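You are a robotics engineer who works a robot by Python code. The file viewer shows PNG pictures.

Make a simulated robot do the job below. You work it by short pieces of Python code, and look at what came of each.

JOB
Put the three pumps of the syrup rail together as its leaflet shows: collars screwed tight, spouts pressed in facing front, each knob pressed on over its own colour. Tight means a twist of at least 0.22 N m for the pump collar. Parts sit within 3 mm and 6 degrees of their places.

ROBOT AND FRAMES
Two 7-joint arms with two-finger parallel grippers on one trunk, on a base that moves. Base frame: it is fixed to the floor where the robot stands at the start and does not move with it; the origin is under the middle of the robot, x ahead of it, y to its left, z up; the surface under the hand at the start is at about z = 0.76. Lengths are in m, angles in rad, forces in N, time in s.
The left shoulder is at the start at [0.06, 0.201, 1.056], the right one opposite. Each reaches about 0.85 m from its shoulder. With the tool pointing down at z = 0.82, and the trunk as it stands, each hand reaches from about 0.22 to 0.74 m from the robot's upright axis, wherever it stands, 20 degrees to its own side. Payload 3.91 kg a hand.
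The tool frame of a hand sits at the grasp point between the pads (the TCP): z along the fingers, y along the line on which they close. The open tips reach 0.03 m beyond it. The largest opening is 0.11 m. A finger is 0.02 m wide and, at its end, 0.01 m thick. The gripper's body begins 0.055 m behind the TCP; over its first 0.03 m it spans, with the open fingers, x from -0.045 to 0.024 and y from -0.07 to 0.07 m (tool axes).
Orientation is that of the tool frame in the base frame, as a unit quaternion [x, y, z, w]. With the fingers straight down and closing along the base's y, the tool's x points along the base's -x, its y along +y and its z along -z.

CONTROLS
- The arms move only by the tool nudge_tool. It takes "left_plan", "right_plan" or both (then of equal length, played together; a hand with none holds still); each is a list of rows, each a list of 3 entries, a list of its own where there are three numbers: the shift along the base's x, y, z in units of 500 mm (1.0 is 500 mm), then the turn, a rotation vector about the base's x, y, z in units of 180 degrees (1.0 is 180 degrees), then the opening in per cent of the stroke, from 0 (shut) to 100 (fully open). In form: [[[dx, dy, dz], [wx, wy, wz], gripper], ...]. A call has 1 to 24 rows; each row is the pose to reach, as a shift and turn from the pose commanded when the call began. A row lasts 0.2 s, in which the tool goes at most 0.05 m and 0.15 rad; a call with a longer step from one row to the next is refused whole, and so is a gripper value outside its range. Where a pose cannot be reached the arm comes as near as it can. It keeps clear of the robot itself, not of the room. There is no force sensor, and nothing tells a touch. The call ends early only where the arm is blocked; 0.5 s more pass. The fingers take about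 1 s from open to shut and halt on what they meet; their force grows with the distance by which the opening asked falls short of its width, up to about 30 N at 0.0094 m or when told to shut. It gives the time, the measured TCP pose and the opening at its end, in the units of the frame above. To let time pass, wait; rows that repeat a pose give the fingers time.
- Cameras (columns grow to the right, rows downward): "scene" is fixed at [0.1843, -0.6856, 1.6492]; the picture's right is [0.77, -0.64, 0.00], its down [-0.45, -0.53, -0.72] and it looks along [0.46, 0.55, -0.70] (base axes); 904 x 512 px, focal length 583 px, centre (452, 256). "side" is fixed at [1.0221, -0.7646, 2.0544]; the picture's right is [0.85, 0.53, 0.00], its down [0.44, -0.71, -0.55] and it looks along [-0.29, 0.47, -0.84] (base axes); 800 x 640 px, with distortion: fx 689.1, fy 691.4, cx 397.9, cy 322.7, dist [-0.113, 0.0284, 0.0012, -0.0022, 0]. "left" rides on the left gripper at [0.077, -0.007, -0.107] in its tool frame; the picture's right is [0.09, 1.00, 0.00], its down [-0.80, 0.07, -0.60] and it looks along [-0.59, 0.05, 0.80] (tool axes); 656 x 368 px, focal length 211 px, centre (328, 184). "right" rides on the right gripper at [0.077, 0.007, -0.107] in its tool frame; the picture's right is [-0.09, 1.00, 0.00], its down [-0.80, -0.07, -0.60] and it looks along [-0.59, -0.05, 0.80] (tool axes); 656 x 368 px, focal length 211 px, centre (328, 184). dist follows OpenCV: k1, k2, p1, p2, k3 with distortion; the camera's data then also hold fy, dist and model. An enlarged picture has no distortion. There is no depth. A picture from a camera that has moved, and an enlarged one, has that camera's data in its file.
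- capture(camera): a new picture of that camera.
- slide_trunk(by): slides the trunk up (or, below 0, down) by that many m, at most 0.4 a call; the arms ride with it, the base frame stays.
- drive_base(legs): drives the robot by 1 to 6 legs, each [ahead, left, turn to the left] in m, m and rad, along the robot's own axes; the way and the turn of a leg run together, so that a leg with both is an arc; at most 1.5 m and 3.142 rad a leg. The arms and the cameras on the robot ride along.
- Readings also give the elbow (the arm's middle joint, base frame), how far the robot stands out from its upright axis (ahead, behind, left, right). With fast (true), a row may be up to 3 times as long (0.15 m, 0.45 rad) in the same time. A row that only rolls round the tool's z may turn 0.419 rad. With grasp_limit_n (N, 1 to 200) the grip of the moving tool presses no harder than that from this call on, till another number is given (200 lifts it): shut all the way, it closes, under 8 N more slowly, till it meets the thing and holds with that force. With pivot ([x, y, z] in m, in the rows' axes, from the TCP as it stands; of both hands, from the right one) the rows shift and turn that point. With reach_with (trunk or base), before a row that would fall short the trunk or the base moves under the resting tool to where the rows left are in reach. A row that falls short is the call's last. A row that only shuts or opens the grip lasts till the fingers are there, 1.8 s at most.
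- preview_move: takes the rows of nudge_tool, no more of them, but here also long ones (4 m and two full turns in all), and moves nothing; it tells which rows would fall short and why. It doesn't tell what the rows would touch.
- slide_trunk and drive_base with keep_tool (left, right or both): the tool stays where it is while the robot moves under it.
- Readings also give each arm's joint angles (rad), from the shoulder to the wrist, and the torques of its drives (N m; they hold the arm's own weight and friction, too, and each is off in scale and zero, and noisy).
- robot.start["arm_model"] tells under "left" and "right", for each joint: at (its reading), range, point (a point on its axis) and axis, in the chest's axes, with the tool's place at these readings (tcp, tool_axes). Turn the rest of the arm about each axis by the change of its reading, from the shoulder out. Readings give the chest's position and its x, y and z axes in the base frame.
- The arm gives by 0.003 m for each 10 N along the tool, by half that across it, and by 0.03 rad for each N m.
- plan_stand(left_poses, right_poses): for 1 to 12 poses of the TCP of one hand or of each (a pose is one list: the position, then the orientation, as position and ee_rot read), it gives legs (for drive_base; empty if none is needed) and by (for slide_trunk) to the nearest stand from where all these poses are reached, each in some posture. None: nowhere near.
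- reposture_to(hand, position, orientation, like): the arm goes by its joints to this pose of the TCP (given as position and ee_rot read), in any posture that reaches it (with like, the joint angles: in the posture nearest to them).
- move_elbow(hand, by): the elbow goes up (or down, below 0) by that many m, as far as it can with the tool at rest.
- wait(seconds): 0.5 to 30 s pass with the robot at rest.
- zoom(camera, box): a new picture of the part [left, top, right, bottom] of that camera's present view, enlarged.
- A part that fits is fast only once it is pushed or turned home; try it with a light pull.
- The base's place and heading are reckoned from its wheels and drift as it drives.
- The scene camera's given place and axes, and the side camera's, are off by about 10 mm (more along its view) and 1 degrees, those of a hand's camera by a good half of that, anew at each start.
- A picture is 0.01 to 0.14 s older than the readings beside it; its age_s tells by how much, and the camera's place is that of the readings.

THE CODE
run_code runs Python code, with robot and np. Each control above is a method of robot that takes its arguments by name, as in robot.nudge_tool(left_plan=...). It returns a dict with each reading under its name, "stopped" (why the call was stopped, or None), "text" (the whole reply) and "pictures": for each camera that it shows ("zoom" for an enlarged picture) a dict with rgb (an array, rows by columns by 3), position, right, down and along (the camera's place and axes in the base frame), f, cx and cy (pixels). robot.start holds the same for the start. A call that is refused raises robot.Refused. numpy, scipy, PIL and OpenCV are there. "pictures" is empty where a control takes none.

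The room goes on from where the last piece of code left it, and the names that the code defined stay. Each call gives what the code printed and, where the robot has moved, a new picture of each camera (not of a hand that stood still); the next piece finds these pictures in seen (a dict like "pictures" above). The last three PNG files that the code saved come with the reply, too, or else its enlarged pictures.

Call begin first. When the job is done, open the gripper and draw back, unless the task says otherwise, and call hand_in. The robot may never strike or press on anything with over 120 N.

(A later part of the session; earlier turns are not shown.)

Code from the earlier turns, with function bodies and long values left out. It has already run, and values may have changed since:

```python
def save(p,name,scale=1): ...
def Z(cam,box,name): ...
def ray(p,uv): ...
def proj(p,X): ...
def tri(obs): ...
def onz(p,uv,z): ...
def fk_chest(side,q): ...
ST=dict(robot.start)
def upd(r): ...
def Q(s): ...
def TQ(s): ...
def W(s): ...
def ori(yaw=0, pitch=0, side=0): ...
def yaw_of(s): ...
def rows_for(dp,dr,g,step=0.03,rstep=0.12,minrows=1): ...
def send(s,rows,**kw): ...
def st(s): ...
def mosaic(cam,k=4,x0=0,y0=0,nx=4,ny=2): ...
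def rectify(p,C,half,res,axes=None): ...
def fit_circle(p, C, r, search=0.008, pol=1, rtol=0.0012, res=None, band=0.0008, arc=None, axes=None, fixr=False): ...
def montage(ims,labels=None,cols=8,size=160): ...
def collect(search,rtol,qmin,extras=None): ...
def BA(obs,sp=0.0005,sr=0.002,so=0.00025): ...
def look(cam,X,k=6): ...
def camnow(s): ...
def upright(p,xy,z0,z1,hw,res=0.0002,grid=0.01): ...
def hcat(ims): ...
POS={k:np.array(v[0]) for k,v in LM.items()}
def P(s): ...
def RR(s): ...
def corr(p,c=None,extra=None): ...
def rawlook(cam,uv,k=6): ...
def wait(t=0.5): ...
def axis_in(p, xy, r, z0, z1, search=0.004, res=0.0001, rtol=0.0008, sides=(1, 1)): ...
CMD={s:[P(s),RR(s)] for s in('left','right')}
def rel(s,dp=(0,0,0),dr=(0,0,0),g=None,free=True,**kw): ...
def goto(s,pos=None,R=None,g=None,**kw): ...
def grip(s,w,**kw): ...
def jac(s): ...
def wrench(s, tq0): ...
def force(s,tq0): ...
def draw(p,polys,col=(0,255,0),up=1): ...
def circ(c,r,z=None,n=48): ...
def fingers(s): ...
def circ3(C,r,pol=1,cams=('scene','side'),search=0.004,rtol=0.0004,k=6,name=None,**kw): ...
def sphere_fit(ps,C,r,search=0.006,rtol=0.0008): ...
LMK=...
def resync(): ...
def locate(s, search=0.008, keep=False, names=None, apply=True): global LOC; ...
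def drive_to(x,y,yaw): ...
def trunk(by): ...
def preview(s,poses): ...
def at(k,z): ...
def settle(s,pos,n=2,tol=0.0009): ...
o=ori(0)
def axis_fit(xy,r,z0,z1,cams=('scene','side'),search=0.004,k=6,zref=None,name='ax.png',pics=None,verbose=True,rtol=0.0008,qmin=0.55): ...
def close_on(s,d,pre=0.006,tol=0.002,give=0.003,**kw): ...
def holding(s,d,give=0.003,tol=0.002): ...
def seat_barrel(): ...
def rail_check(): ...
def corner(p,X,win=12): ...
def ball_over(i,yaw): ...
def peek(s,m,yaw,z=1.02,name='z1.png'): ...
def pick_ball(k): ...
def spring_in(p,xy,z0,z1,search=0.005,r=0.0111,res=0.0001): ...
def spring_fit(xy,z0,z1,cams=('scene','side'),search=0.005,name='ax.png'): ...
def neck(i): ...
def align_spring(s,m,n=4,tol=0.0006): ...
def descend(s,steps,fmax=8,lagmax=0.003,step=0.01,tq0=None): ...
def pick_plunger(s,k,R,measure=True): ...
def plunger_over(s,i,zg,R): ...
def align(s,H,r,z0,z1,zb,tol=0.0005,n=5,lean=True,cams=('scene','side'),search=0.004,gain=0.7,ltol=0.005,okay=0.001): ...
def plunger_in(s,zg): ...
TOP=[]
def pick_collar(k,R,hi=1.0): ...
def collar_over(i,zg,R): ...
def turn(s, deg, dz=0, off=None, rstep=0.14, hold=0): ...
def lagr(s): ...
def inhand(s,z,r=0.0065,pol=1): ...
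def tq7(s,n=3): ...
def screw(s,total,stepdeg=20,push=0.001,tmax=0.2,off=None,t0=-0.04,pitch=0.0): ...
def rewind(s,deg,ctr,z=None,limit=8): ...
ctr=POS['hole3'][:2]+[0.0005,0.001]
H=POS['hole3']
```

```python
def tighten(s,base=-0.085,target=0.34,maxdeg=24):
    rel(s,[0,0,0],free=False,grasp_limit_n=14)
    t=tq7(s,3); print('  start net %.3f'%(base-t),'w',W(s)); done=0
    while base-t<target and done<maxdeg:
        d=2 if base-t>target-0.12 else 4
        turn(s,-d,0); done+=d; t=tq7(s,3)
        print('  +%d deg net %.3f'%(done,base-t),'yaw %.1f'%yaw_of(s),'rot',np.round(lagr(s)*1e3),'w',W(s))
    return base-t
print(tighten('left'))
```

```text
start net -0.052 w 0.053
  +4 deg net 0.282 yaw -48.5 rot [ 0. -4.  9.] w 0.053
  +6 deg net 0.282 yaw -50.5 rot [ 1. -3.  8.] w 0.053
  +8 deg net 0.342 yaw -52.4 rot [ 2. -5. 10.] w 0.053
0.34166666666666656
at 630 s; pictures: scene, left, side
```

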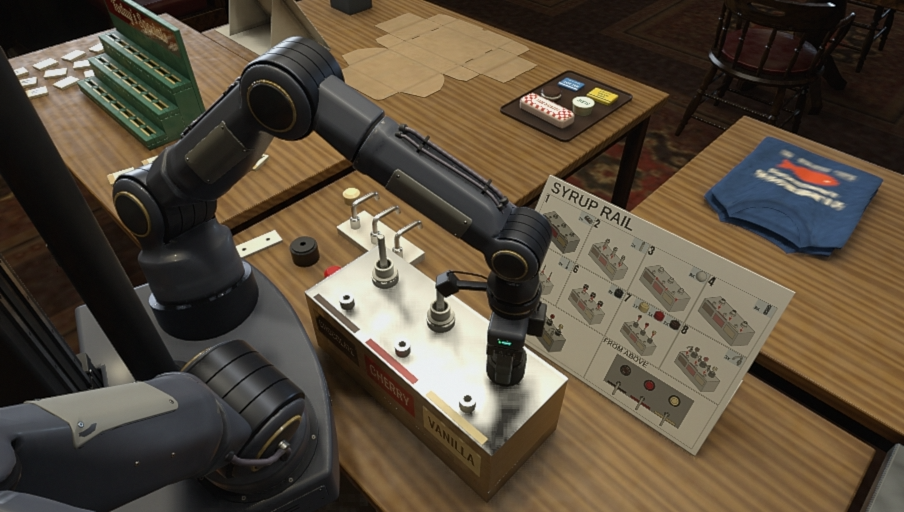

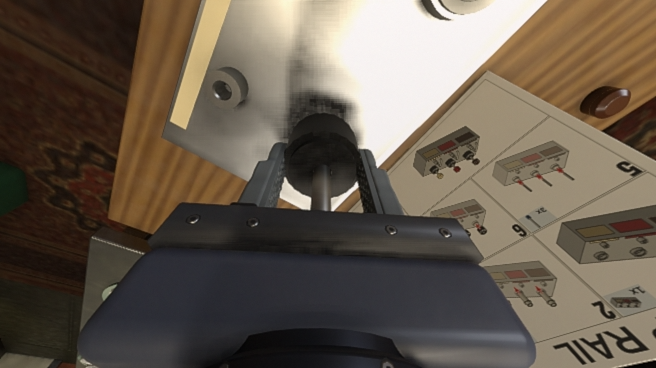

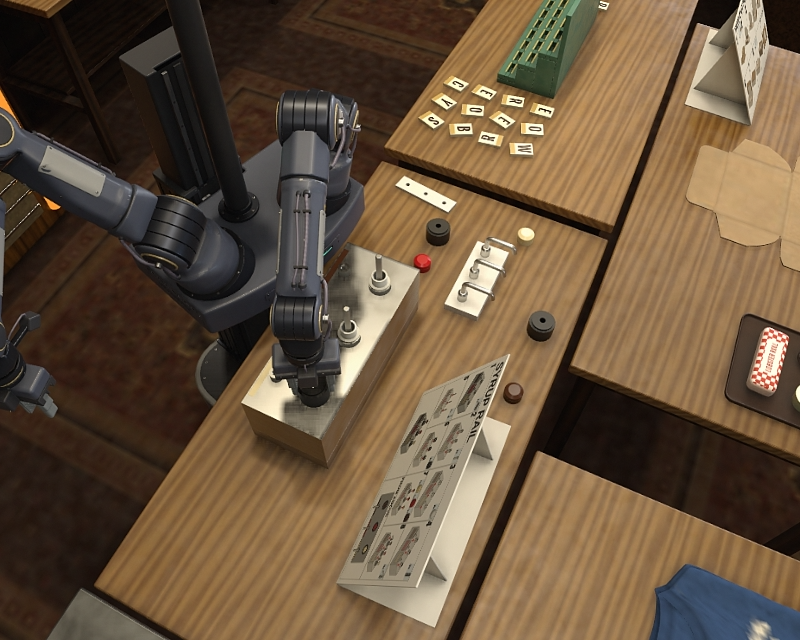

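```python
v=[]
for i in range(6): wait(0.5); v.append(TQ('left')[6])
print(v,np.mean(v))
def let_go_collar():
    grip('left',0.074,hold=1); v=[]
    for i in range(4): wait(0.5); v.append(TQ('left')[6])
    print('free tq7',np.mean(v))
    rel('left',[0,0,0.10]); 
let_go_collar()
goto('left',[0.68,-0.15,1.10],o); goto('left',[0.78,0.08,1.05],o)
rail_check()
def collar_top(i):
    H=POS['hole%d'%(i+1)]
    return circ3([H[0],H[1],0.952],0.024,pol=0,search=0.003,k=8,name='z1.png')
collar_top(2)
save(hcat([upright(look(c_,H+[0,0,0.04],8),H,0.86,1.03,0.05) for c_ in('scene','side')]),'z2.png')
```

```text
[np.float64(-0.36), np.float64(-0.29), np.float64(-0.27), np.float64(-0.22), np.float64(-0.22), np.float64(-0.19)] -0.2583333333333333
free tq7 -0.025
  circle [ 0.4749 -0.0937  0.9274] res [0.0, 0.0] r [np.float64(6.1), np.float64(6.21)] q [np.float64(1.0), np.float64(0.7)]
sock1 moved mm [-0.01  0.06  0.27]
  circle [ 0.4893 -0.2284  0.9276] res [0.0, 0.0] r [np.float64(6.14), np.float64(6.23)] q [np.float64(1.0), np.float64(0.84)]
sock2 moved mm [-0.09  0.05  0.22]
  circle [ 0.5037 -0.363   0.9277] res [0.0, 0.0] r [np.float64(6.14), np.float64(6.23)] q [np.float64(1.0), np.float64(0.89)]
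sock3 moved mm [-0.07 -0.11  0.05]
  circle [ 0.5855 -0.3542  0.9539] res [0.0001, 0.0001] r [np.float64(24.33), np.float64(23.97)] q [np.float64(0.38), np.float64(0.45)]
at 641 s; pictures: scene, left, side, z1.png, z2.png
```

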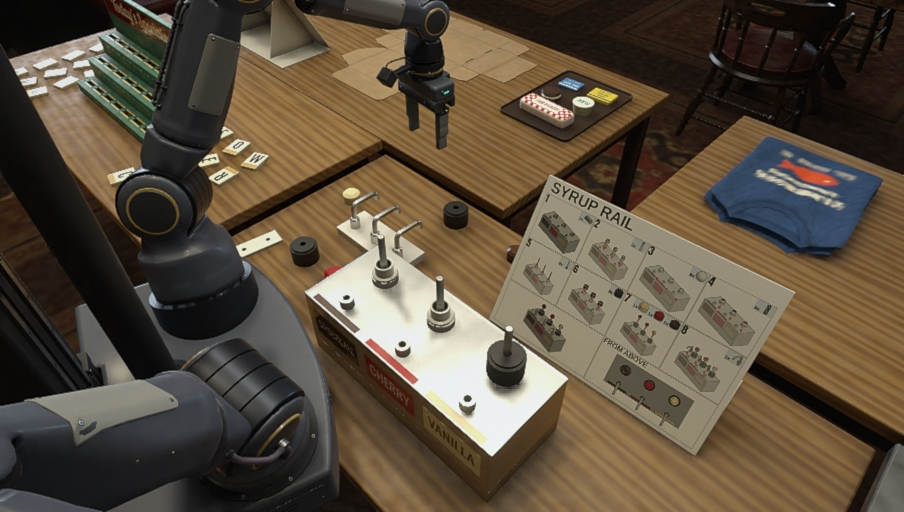

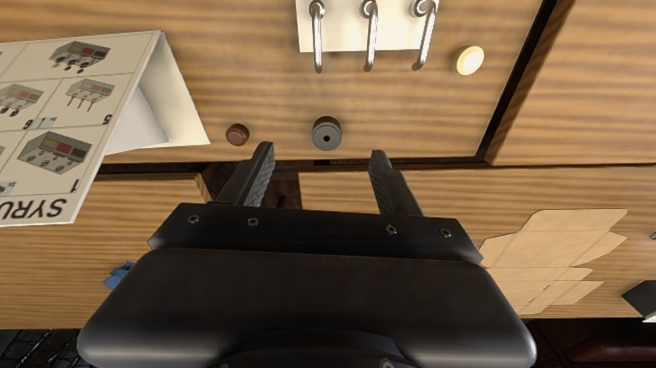

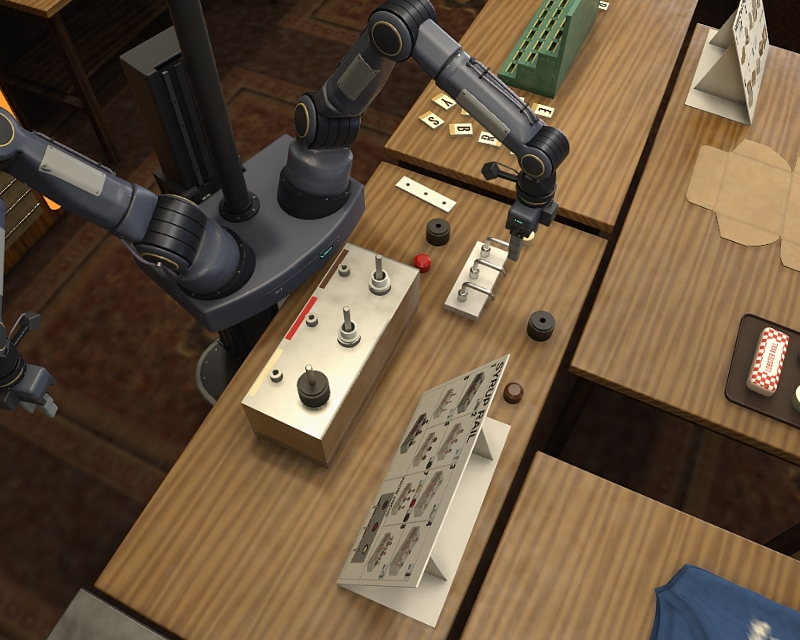

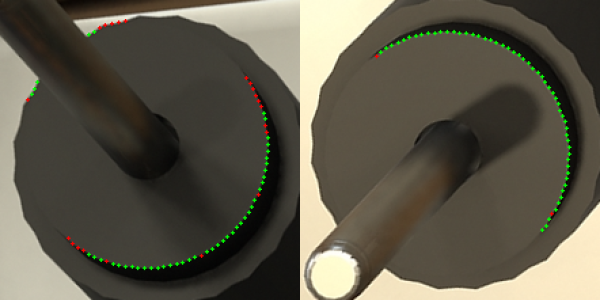

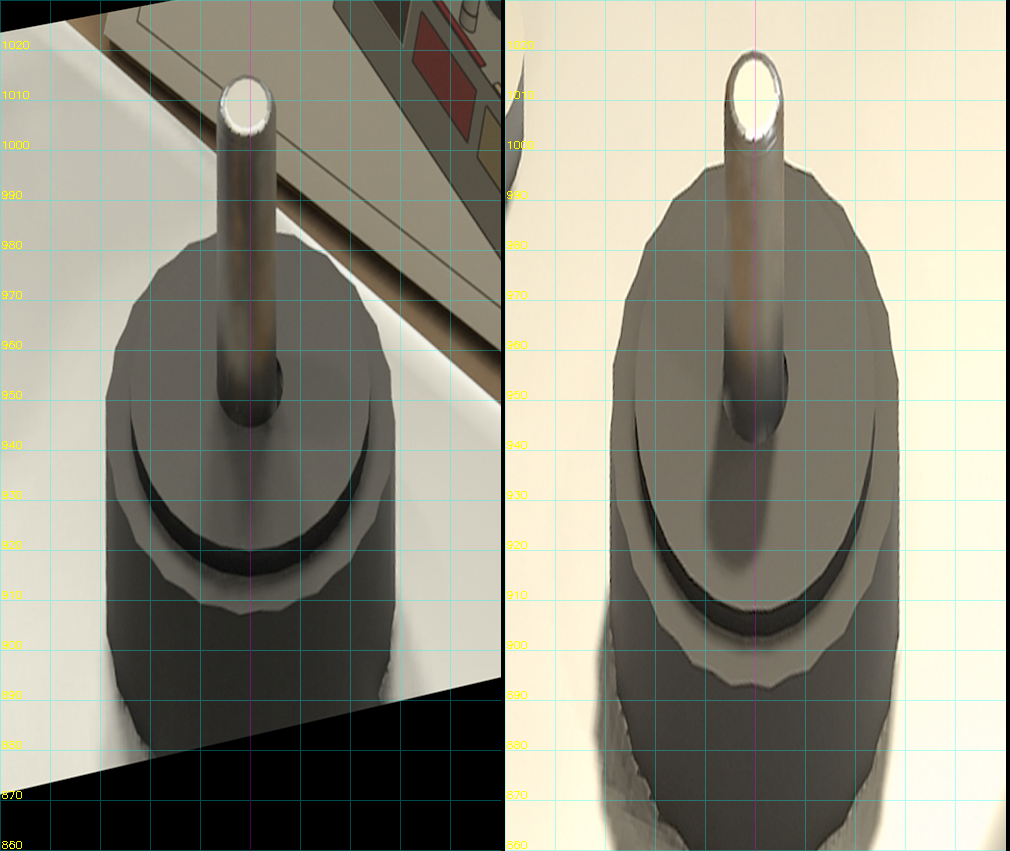

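```python
def collar_over(i,zg,R):
    t=TOP[i]
    goto('left',[t[0],t[1],1.10],R); holding('left',W0,0.0)
    goto('left',[t[0],t[1],zg+1.009-0.76+0.004],step=0.01); st('left')
    zt=P('left')[2]-(zg-0.801)
    for it in range(4):
        X=circ3([t[0],t[1],zt],0.0066,pol=0,search=0.004,k=8,name='z3.png',rtol=0,fixr=True); e=t[:2]-X[:2]; print('   hole off',np.round(-e*1e3,2),'dz %.4f'%(X[2]-zt))
        if abs(X[2]-zt)>0.002: print('bad fit'); return False
        if np.linalg.norm(e)<0.0007 or it==3: break
        rel('left',np.r_[0.7*e,0],free=False)
    save(hcat([upright(look(c_,t+[0,0,0.01],8),t,0.96,1.08,0.05) for c_ in('scene','side')]),'z1.png')
    return np.linalg.norm(e)<0.001
def pick_collar(k,R,hi=1.0):
    global W0
    goto('left',at(k,hi),R,g=75); goto('left',at(k,0.86)); settle('left',at(k,0.86))
    assert descend('left',[0.02,0.015,CMD['left'][0][2]-0.035-0.810]); settle('left',at(k,0.810),n=3,tol=0.0007); st('left')
    close_on('left',0.0562,pre=0.007,give=0.001,tol=0.003,grasp_limit_n=12); zg=P('left')[2]
    LMK.pop(k,None)
    rel('left',[0,0,0.02],step=0.008); W0=W('left'); print('held',W0); assert W0>0.052
    return zg
zg=pick_collar('colB',o)
goto('left',at('colB',1.0)); goto('left',[0.72,-0.05,1.10]); goto('left',[0.66,-0.2,1.10]); W0=W('left'); print(W0); assert W0>0.052
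print(collar_over(1,zg,o))
```

```text
z 0.8395 cmd 0.8400 lag [-1.   0.9 -0.5] dF [-0.3  0.4  0. ] w 0.082
  z 0.8246 cmd 0.8250 lag [-0.7  1.2 -0.4] dF [-1.5 -0.4  1.9] w 0.082
  z 0.8102 cmd 0.8100 lag [0.9 0.7 0.2] dF [ 1.8  0.3 -2.1] w 0.082
left p [0.8618 0.0903 0.8105] yaw 0.2 z-axis [ 0.002 -0.002 -1.   ] w 0.082 
  q [-0.042  1.18  -0.475  1.096  0.124  0.859 -0.04 ] tq [ -6.41 -18.3   -0.87  -5.56   0.03  -0.05  -0.02] t 648.5
grip width 0.0568 at [0.8618 0.0903 0.8102]
held 0.0568
0.0568
left p [ 0.5712 -0.2186  1.0635] yaw -0.1 z-axis [ 0.  0. -1.] w 0.0568 
  q [-1.119  0.696 -0.478  1.613  0.042  1.124  0.86 ] tq [ -3.18 -12.05  -0.63  -6.44   0.06  -0.02  -0.08] t 659.1
  circle [ 0.5703 -0.2197  1.0561] res [0.0001, 0.0001] r [np.float64(6.6), np.float64(6.6)] q [np.float64(0.71), np.float64(0.3)]
   hole off [-1.2  -1.18] dz 0.0018
  circle [ 0.5711 -0.2184  1.0555] res [0.0, 0.0] r [np.float64(6.6), np.float64(6.6)] q [np.float64(0.67), np.float64(0.39)]
   hole off [-0.36  0.09] dz 0.0012
True
at 660 s; pictures: scene, left, side, z3.png, z1.png
```

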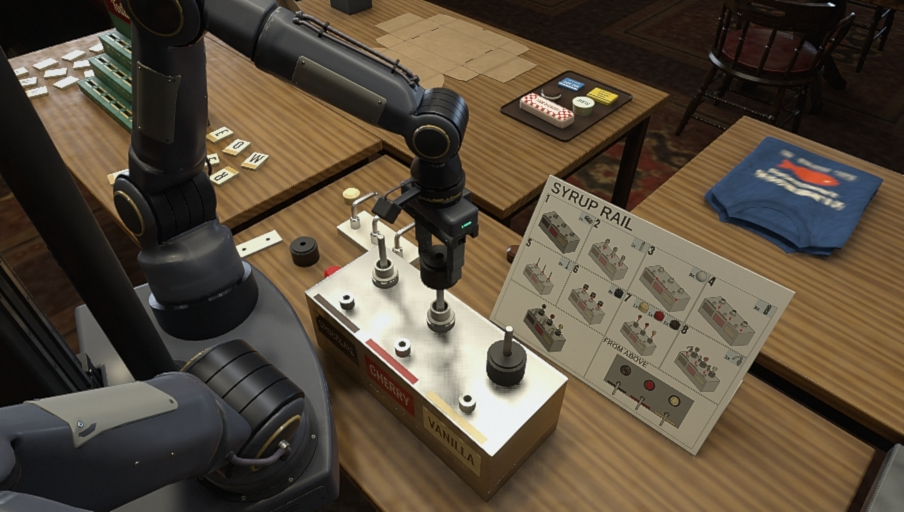

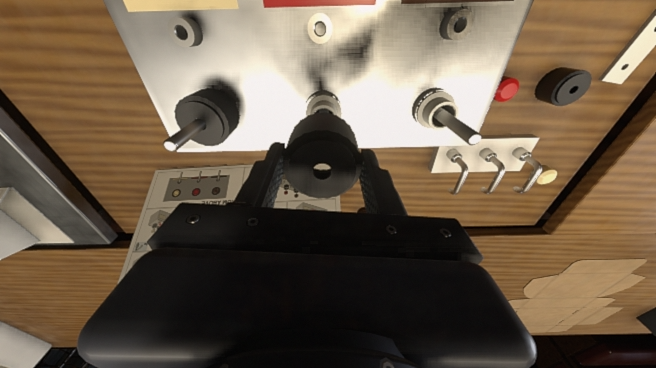

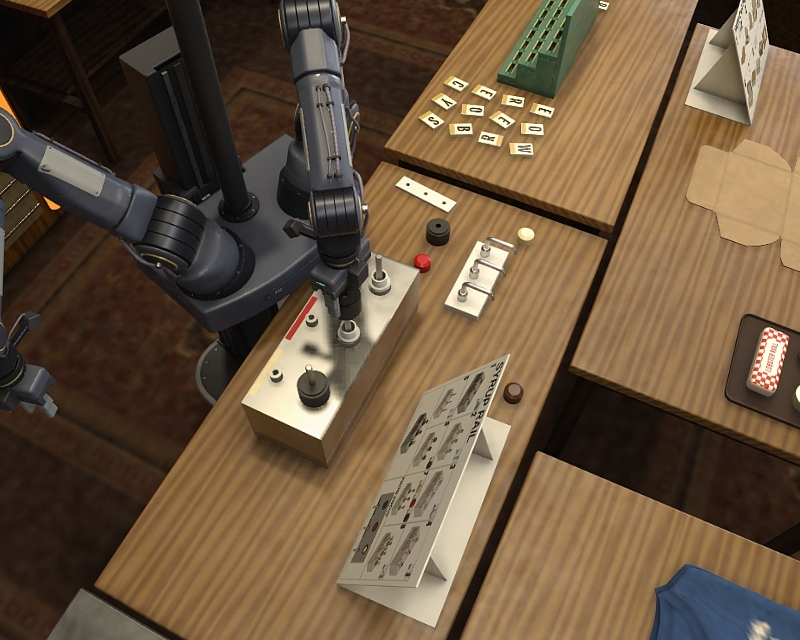

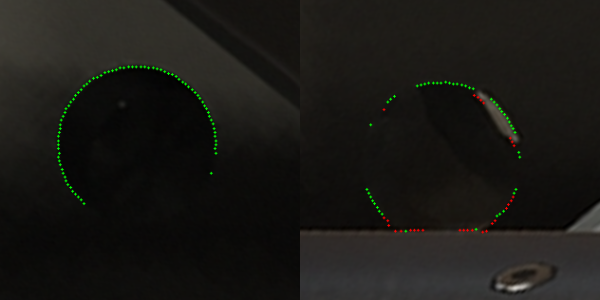

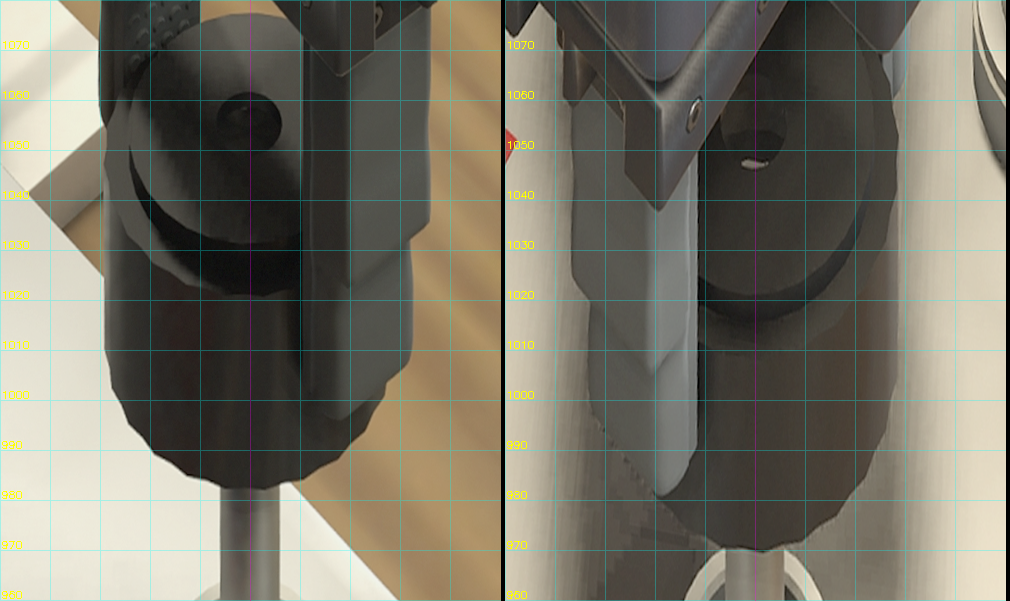

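```python
def collar_down(i,zg,wind=95):
    t=TOP[i]; H=POS['hole%d'%(i+1)]
    assert descend('left',[0.015,0.015,0.007,0.003,0.003,0.004,0.008],fmax=6,lagmax=0.0025)
    save((255*(look('left',t,4)['rgb']/255.)**0.6).astype(np.uint8),'z2.png')
    save(hcat([upright(look(c_,t,8),t,0.93,1.04,0.05) for c_ in('scene','side')]),'z1.png')
def collar_land(i,zg,wind=95):
    t=TOP[i]; H=POS['hole%d'%(i+1)]
    rel('left',np.r_[0.7*(H[:2]-t[:2]),0],free=False)
    turn('left',wind); st('left')
    descend('left',[0.012,0.01,0.005,0.003]+[0.002]*6,fmax=5,lagmax=0.002)
    b=P('left')[2]-(zg-0.76); print('collar bottom',b); return b
collar_down(1,zg)
```

```text
z 1.0485 cmd 1.0482 lag [-0.6 -1.5  0.3] dF [ 0.1 -0.3 -1.4] w 0.0568
  z 1.0332 cmd 1.0332 lag [ 0.1 -0.4 -0. ] dF [-1.6  1.6  2.5] w 0.0568
  z 1.0257 cmd 1.0262 lag [ 0.2 -0.3 -0.5] dF [-0.4 -1.2 -1. ] w 0.0568
  z 1.0244 cmd 1.0232 lag [-1.1  0.2  1.2] dF [-1.   0.3  1.2] w 0.0568
  z 1.0199 cmd 1.0202 lag [ 0.1 -0.3 -0.3] dF [ 1.1 -1.6 -1.2] w 0.0568
  z 1.0160 cmd 1.0162 lag [ 0.8  0.4 -0.2] dF [ 0.5 -1.   0.1] w 0.0568
  z 1.0084 cmd 1.0082 lag [ 0.1 -1.   0.2] dF [-0.8  0.5  0.5] w 0.0568
at 664 s; pictures: scene, left, side, z2.png, z1.png
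```

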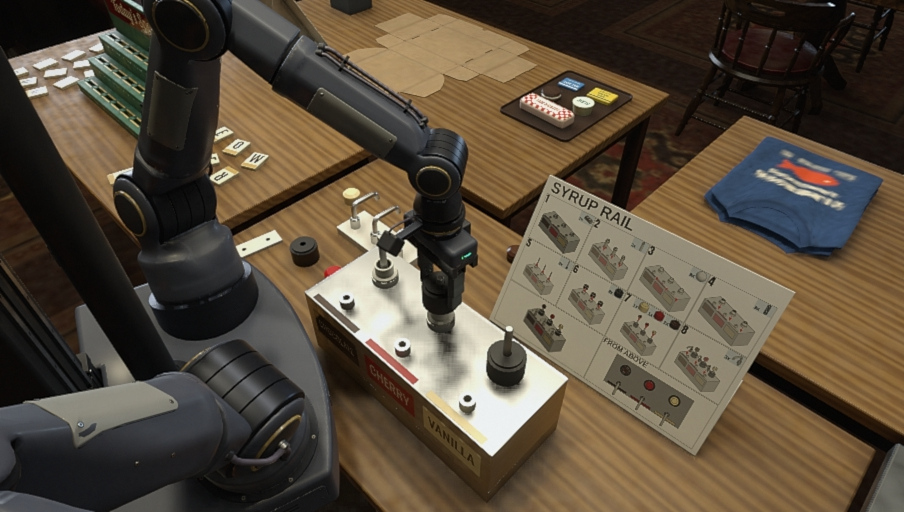

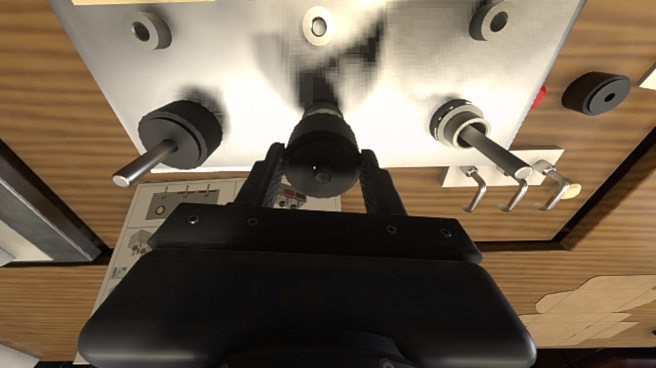

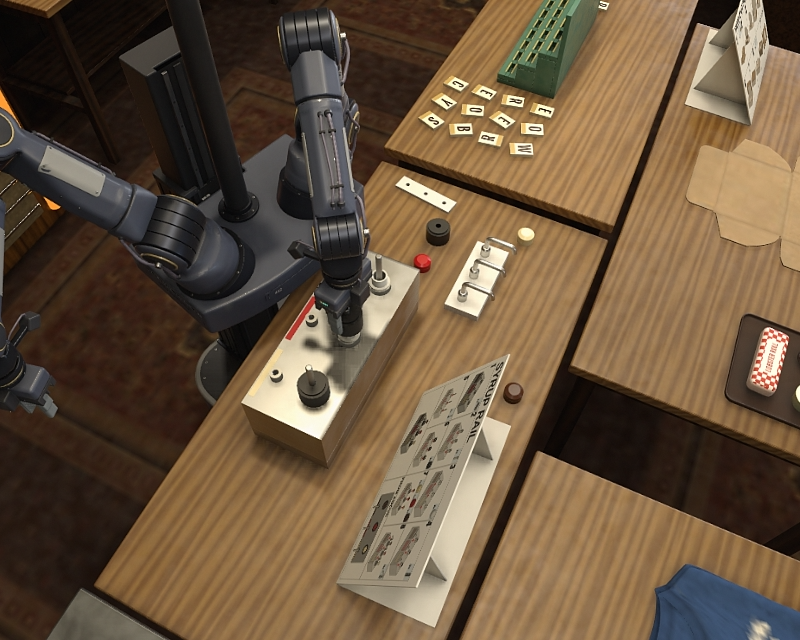

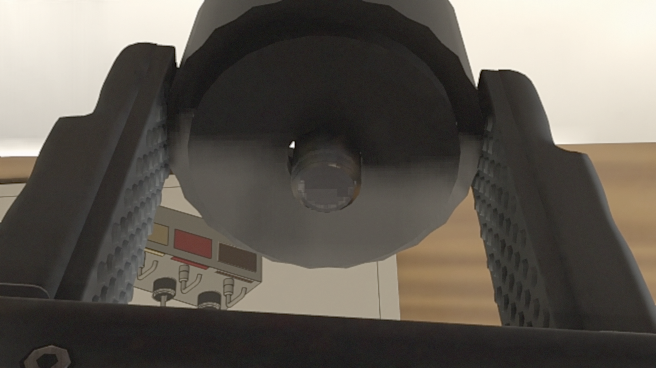

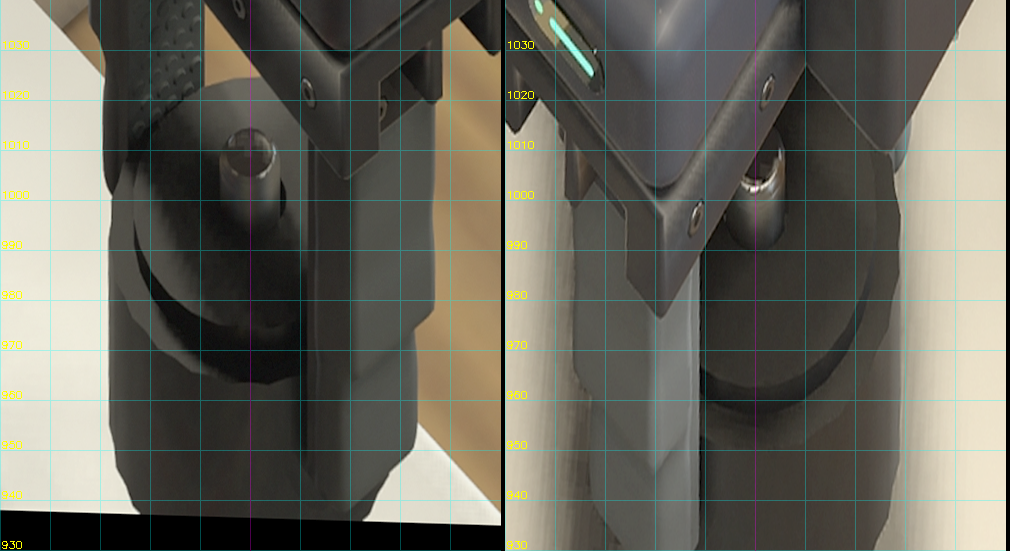

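```python
b=collar_land(1,zg)
assert 0.918<b<0.9222
rel('left',[0,0,P('left')[2]-0.001-CMD['left'][0][2]],free=False)
print(screw('left',315,stepdeg=22.5,t0=-0.08,tmax=0.14,push=0.0007,pitch=0.003))
```

```text
left p [ 0.5725 -0.2194  1.0088] yaw 94.7 z-axis [ 0.  0. -1.] w 0.0568 
  q [-1.337  0.93  -0.869  1.691  0.45   1.03   2.183] tq [ -3.36 -13.03  -3.28  -5.71  -0.06   0.09   0.02] t 667.4
  z 0.9965 cmd 0.9962 lag [0.1 0.8 0.3] dF [-0.4  0.6 -0.5] w 0.0568
  z 0.9867 cmd 0.9862 lag [-0.7  0.6  0.5] dF [-0.5  0.3  0.3] w 0.0568
  z 0.9817 cmd 0.9812 lag [-0.7  1.9  0.5] dF [ 0.2 -0.3 -0. ] w 0.0568
  z 0.9800 cmd 0.9782 lag [ 0.1 -0.8  1.8] dF [ 0.7 -0.4 -1. ] w 0.0568
  z 0.9765 cmd 0.9762 lag [-0.5 -0.2  0.3] dF [ 0.4 -0.2 -0.9] w 0.0568
  z 0.9739 cmd 0.9742 lag [-0.8  0.2 -0.3] dF [ 0.2  0.  -0.6] w 0.0568
  z 0.9718 cmd 0.9722 lag [-0.8  0.2 -0.4] dF [ 0.6 -0.6 -2.1] w 0.0569
  z 0.9714 cmd 0.9702 lag [ 0.9 -0.1  1.2] dF [-1.   1.8 -0.6] w 0.0569
  z 0.9714 cmd 0.9682 lag [ 0.8 -0.1  3.2] dF [ 0.2 -2.1 -6.5] w 0.0568
collar bottom 0.9212
  turned  22 yaw   72.2 q7  1.84 z 0.9713 lag [ 1.  -0.1  0.8] rot [-4.  2. -4.] tq7 -0.08 w 0.0567
  turned  45 yaw   49.7 q7  1.51 z 0.9711 lag [ 1.1 -0.1  0.7] rot [-1.  2. -5.] tq7 -0.09 w 0.0567
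  turned  67 yaw   27.4 q7  1.21 z 0.9709 lag [ 1.1 -0.2  0.7] rot [-0.  0. -2.] tq7 -0.09 w 0.0567
  turned  90 yaw    4.8 q7  0.90 z 0.9709 lag [-0.1  0.3  0.9] rot [ 0.  0. -4.] tq7 -0.09 w 0.0567
  turned 112 yaw  -17.7 q7  0.59 z 0.9707 lag [-0.1  0.2  0.7] rot [ 1.  4. -3.] tq7 -0.07 w 0.0567
  turned 135 yaw  -40.2 q7  0.28 z 0.9705 lag [-0.2  0.1  0.7] rot [-2.  1. -3.] tq7 -0.08 w 0.0567
  turned 157 yaw  -62.6 q7 -0.04 z 0.9701 lag [-1.4 -1.1  0.5] rot [ 1.  2. -2.] tq7 -0.06 w 0.0567
  turned 180 yaw  -85.3 q7 -0.36 z 0.9700 lag [-1.5 -1.1  0.8] rot [-0.  3. -5.] tq7 -0.08 w 0.0567
  turned 202 yaw -107.8 q7 -0.68 z 0.9698 lag [-1.7 -1.1  0.7] rot [ 2.  1. -4.] tq7 -0.07 w 0.0567
  turned 225 yaw -130.0 q7 -1.02 z 0.9696 lag [-1.8 -1.   0.7] rot [ 2.  1. -0.] tq7 -0.04 w 0.0567
  turned 247 yaw -152.8 q7 -1.35 z 0.9686 lag [-0.5  0.7 -0.1] rot [ 0. -0. -4.] tq7 -0.09 w 0.0567
  turned 270 yaw -175.0 q7 -1.69 z 0.9684 lag [-0.6  0.8  0.7] rot [-0. -0.  0.] tq7 -0.08 w 0.0567
  turned 292 yaw  162.5 q7 -2.03 z 0.9682 lag [-0.5  0.9  0.7] rot [-0. -0. -1.] tq7 -0.08 w 0.0567
  turned 315 yaw  139.7 q7 -2.38 z 0.9677 lag [-1.   0.2  0.4] rot [ 1.  2. -5.] tq7 -0.06 w 0.0567
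(True, 315.0)
at 685 s; pictures: scene, left, side
```

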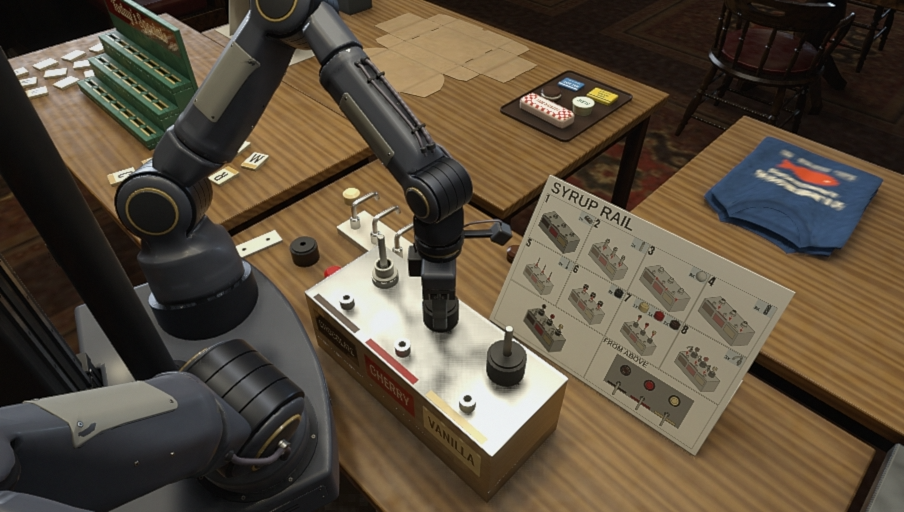

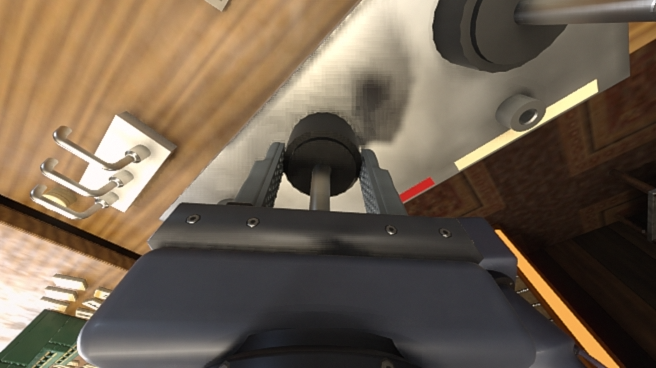

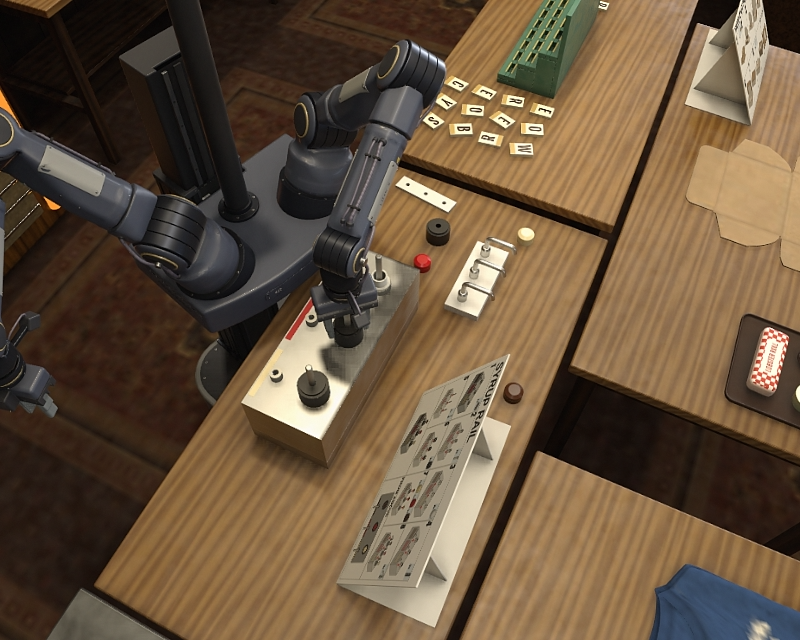

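```python
def rewind(s,deg,ctr,z=None,limit=12):
    z=P(s)[2] if z is None else z
    rel(s,[0,0,P(s)[2]-CMD[s][0][2]],free=False)
    grip(s,0.074)
    rel(s,[ctr[0]-CMD[s][0][0],ctr[1]-CMD[s][0][1],z-CMD[s][0][2]],free=False)
    k=int(np.ceil(abs(deg)/170))
    for i in range(k): turn(s,deg/k,rstep=0.3)
    close_on(s,0.0562,pre=0.006,give=0.001,tol=0.003,grasp_limit_n=limit)
def off_flats(w): return 22.5-np.degrees(np.arccos(min(1,w/0.0574)))
def regrip(s,ctr,deg=315,z=None):
    a=off_flats(W(s)) if W(s)>0.0542 else 0
    rewind(s,deg+a,ctr,z)
    if W(s)>0.0545:
        b=-2*a if a>0 else -off_flats(W(s))
        rewind(s,b,ctr,z)
    print('regripped q7 %.2f w %.4f'%(Q(s)[6],W(s)))
def quiet_screw(*a,**k):
    import io,contextlib
    f=io.StringIO()
    with contextlib.redirect_stdout(f): r=screw(*a,**k)
    L=f.getvalue().strip().split('\n'); print('\n'.join(L if len(L)<6 else L[:1]+['  ... tq7 '+' '.join(l.split('tq7 ')[1].split()[0] for l in L[1:-3] if 'tq7' in l)]+L[-3:])); return r
ctr=POS['hole2'][:2]+[0.0003,0.0003]
for k in range(2):
    regrip('left',ctr)
    ok,d=quiet_screw('left',315,stepdeg=22.5 if k==0 else 15,t0=-0.08,tmax=0.13,push=0.0004,pitch=0.003)
    if not ok: break
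print(ok,d)
```

```text
grip width 0.0533 at [ 0.573  -0.2188  0.9678]
regripped q7 2.35 w 0.0533
turned  22 yaw   85.9 q7  2.04 z 0.9676 lag [1.5 0.6 0.4] rot [-3.  0. -2.] tq7 -0.04 w 0.0532
  ... tq7 -0.06 -0.07 -0.07 -0.09 -0.09 -0.10 -0.11 -0.09 -0.09 -0.07
  turned 270 yaw -161.6 q7 -1.47 z 0.9656 lag [0.8 1.2 0.3] rot [ 2. -2. -3.] tq7 -0.06 w 0.0532
  turned 292 yaw  175.7 q7 -1.81 z 0.9654 lag [0.8 1.1 0.4] rot [ 2. -2. -6.] tq7 -0.06 w 0.0532
  turned 315 yaw  153.2 q7 -2.15 z 0.9653 lag [0.8 1.  0.5] rot [ 3. -3. -5.] tq7 -0.09 w 0.0532
grip width 0.0534 at [ 0.5718 -0.2186  0.9659]
regripped q7 2.34 w 0.0534
turned  15 yaw   93.5 q7  2.13 z 0.9658 lag [0.3 0.7 0.4] rot [ 2. -4. -1.] tq7 -0.09 w 0.0531
  ... tq7 -0.09 -0.07 -0.08 -0.07 -0.09 -0.09 -0.07 -0.05 -0.09 -0.07 -0.08 -0.09 -0.10 -0.09 -0.10 -0.09 -0.09
  turned 285 yaw -176.7 q7 -1.71 z 0.9630 lag [-0.6  0.6  0.4] rot [ 2.  2. -5.] tq7 -0.04 w 0.0531
  turned 300 yaw  168.2 q7 -1.94 z 0.9627 lag [0.8 0.3 0.2] rot [ 4. -0. -5.] tq7 -0.02 w 0.0531
  turned 315 yaw  153.5 q7 -2.16 z 0.9626 lag [0.8 0.2 0.4] rot [ 2. -0. -1.] tq7 -0.08 w 0.0531
True 315
at 730 s; pictures: scene, left, side
```

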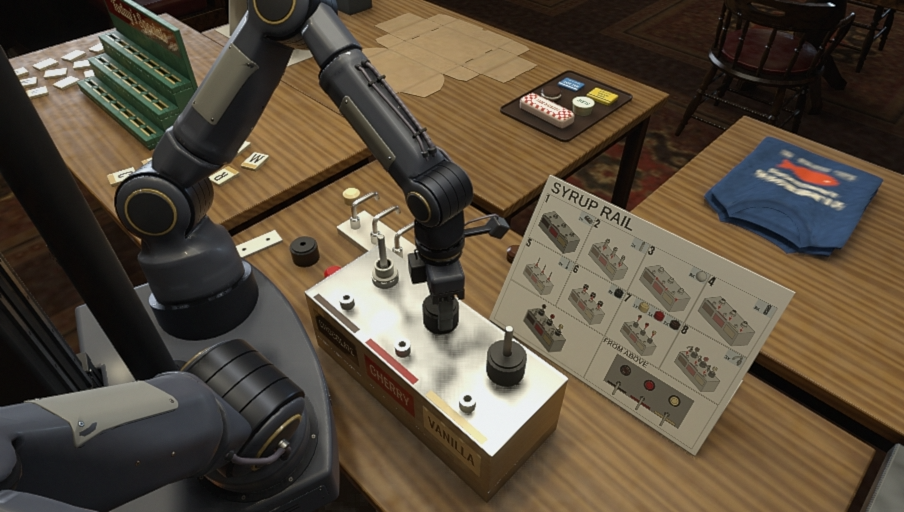

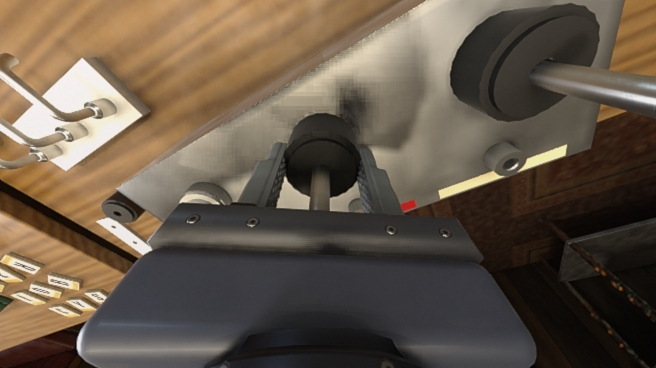

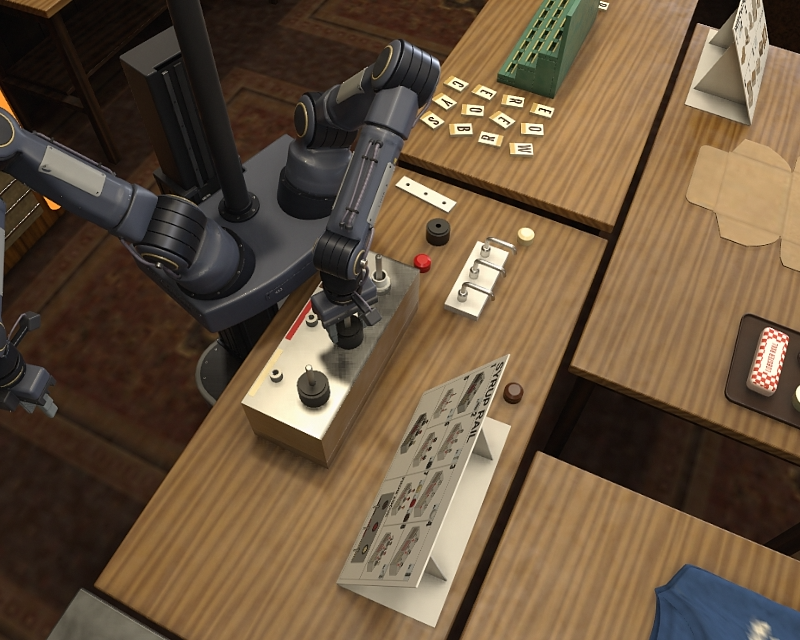

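```python
def tighten(s,base=-0.085,target=0.35,maxdeg=30):
    t=TQ(s)[6]; done=0; hits=0
    while done<maxdeg:
        d=2 if base-t>target-0.12 else 4
        turn(s,-d,0); done+=d; t=TQ(s)[6]
        print('  +%d deg net %.3f'%(done,base-t),'yaw %.1f'%yaw_of(s),'rot',np.round(lagr(s)*1e3),'w',W(s))
        if base-t>=target: break
    return base-t
regrip('left',ctr,270,z=0.963)
ok,d=quiet_screw('left',270,stepdeg=7.5,t0=-0.08,tmax=0.1,push=0.0004,pitch=0.003)
print(ok,d)
if not ok and not ST['stopped']: print(tighten('left'))
```

```text
grip width 0.053 at [ 0.5723 -0.2196  0.963 ]
regripped q7 1.72 w 0.0530
turned   7 yaw   56.0 q7  1.62 z 0.9629 lag [ 0.8 -0.2  0.4] rot [-4. -2. -0.] tq7 -0.09 w 0.0530
  ... tq7 -0.04 -0.04 -0.05 -0.06 -0.10 -0.07 -0.09 -0.09 -0.08 -0.08 -0.05 -0.09 -0.08 -0.07 -0.08
  turned 127 yaw  -63.9 q7 -0.04 z 0.9634 lag [-0.5  0.2  0.5] rot [6. 1. 2.] tq7 -0.04 w 0.0530
  turned 135 yaw  -71.5 q7 -0.15 z 0.9633 lag [-0.4  0.2  0.4] rot [ 4. -1.  0.] tq7 -0.11 w 0.0530
  turned 142 yaw  -78.7 q7 -0.25 z 0.9633 lag [-0.3  0.2  0.5] rot [ 6. -2.  6.] tq7 -0.26 w 0.0530
False 142.5
  +4 deg net 0.285 yaw -82.6 rot [ 3. -3.  6.] w 0.053
  +6 deg net 0.325 yaw -84.3 rot [ 6.  0. 11.] w 0.0535
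  +8 deg net 0.345 yaw -86.2 rot [ 4. -1. 13.] w 0.0527
  +10 deg net 0.415 yaw -88.2 rot [ 4.  1. 14.] w 0.0532
0.415
at 749 s; pictures: scene, left, side
```

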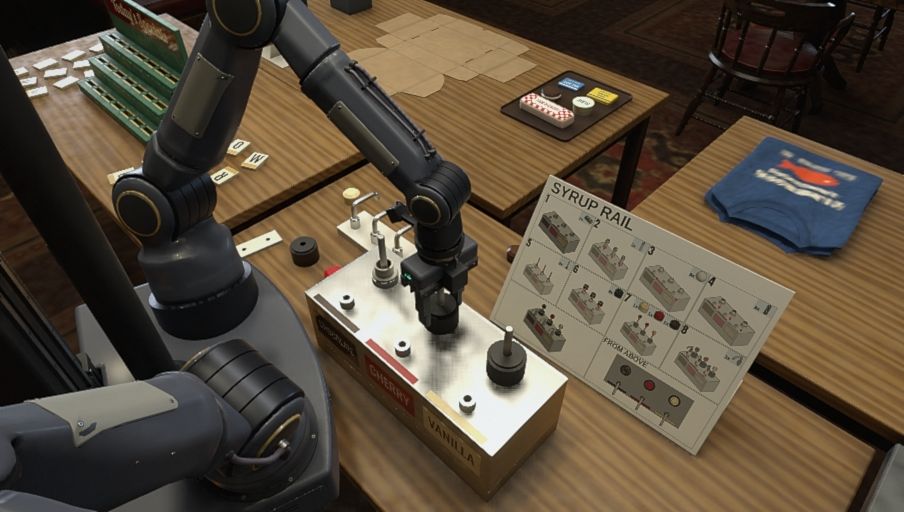

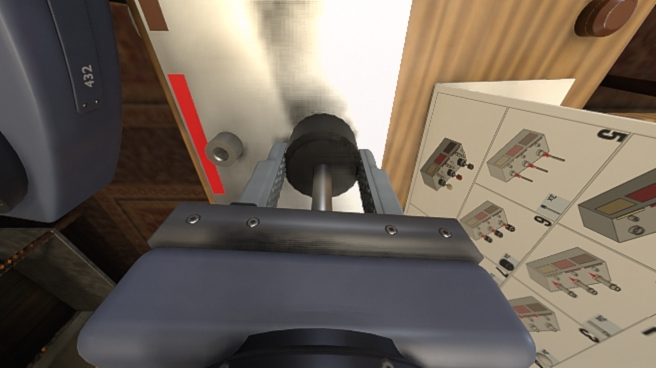

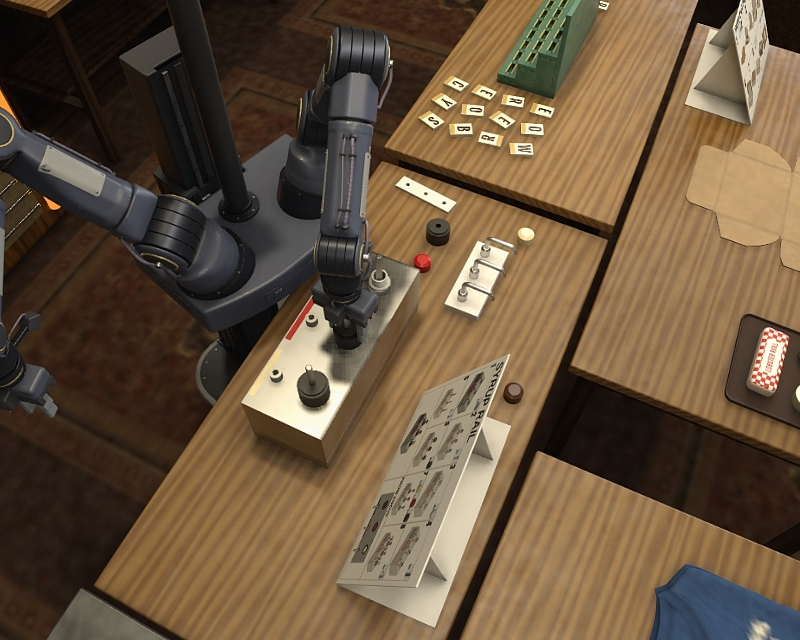

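```python
let_go_collar()
goto('left',[0.66,-0.15,1.10],o); goto('left',[0.60,0.15,1.05],o)
collar_top(1)
assert preview('left',[(at('colA',1.0),o),(at('colA',0.81),o),(at('colA',1.1),o),(at('hole1',1.1),o),(at('hole1',1.0),o),(at('hole1',0.97),ori(100)),(at('hole1',0.97),ori(0)),(at('hole1',0.96),ori(-100)),(at('hole1',0.96),ori(-175))])
zg=pick_collar('colA',o)
goto('left',at('colA',1.0)); goto('left',[0.58,0.1,1.10]); W0=W('left'); print(W0); assert W0>0.052
print(collar_over(0,zg,o))
```

```text
free tq7 -0.015
  circle [ 0.571  -0.2197  0.9534] res [0.0001, 0.0001] r [np.float64(24.02), np.float64(23.89)] q [np.float64(0.47), np.float64(0.45)]
every row is in reach
  z 0.8399 cmd 0.8402 lag [ 0.8  0.1 -0.3] dF [-1.2 -0.1  6.1] w 0.0821
  z 0.8256 cmd 0.8252 lag [0.8 0.8 0.4] dF [-1.1  0.1  7.4] w 0.0821
  z 0.8093 cmd 0.8100 lag [ 0.7 -0.8 -0.7] dF [ 0.1  0.  -0.4] w 0.0821
left p [0.5347 0.2013 0.8101] yaw -0.3 z-axis [ 0.  0. -1.] w 0.0821 
  q [ 0.222  0.665 -0.482  2.339 -0.087 -0.002 -0.323] tq [-3.63 -9.92 -0.24 -0.57  0.09  0.04  0.01] t 767.7
grip width 0.0571 at [0.5351 0.2011 0.8101]
held 0.0571
0.0571
left p [ 0.5562 -0.0845  1.064 ] yaw 0.3 z-axis [ 0.002  0.006 -1.   ] w 0.0571 
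  q [-0.942  0.332 -0.384  1.983 -0.201  1.051  0.866] tq [-3.02 -5.82  0.84 -6.1   0.02 -0.05  0.02] t 778.6
  circle [ 0.5568 -0.0856  1.0544] res [0.0, 0.0] r [np.float64(6.6), np.float64(6.6)] q [np.float64(0.63), np.float64(0.64)]
   hole off [ 0.65 -0.05] dz -0.0005
True
at 779 s; pictures: scene, left, side, z3.png, z1.png
```

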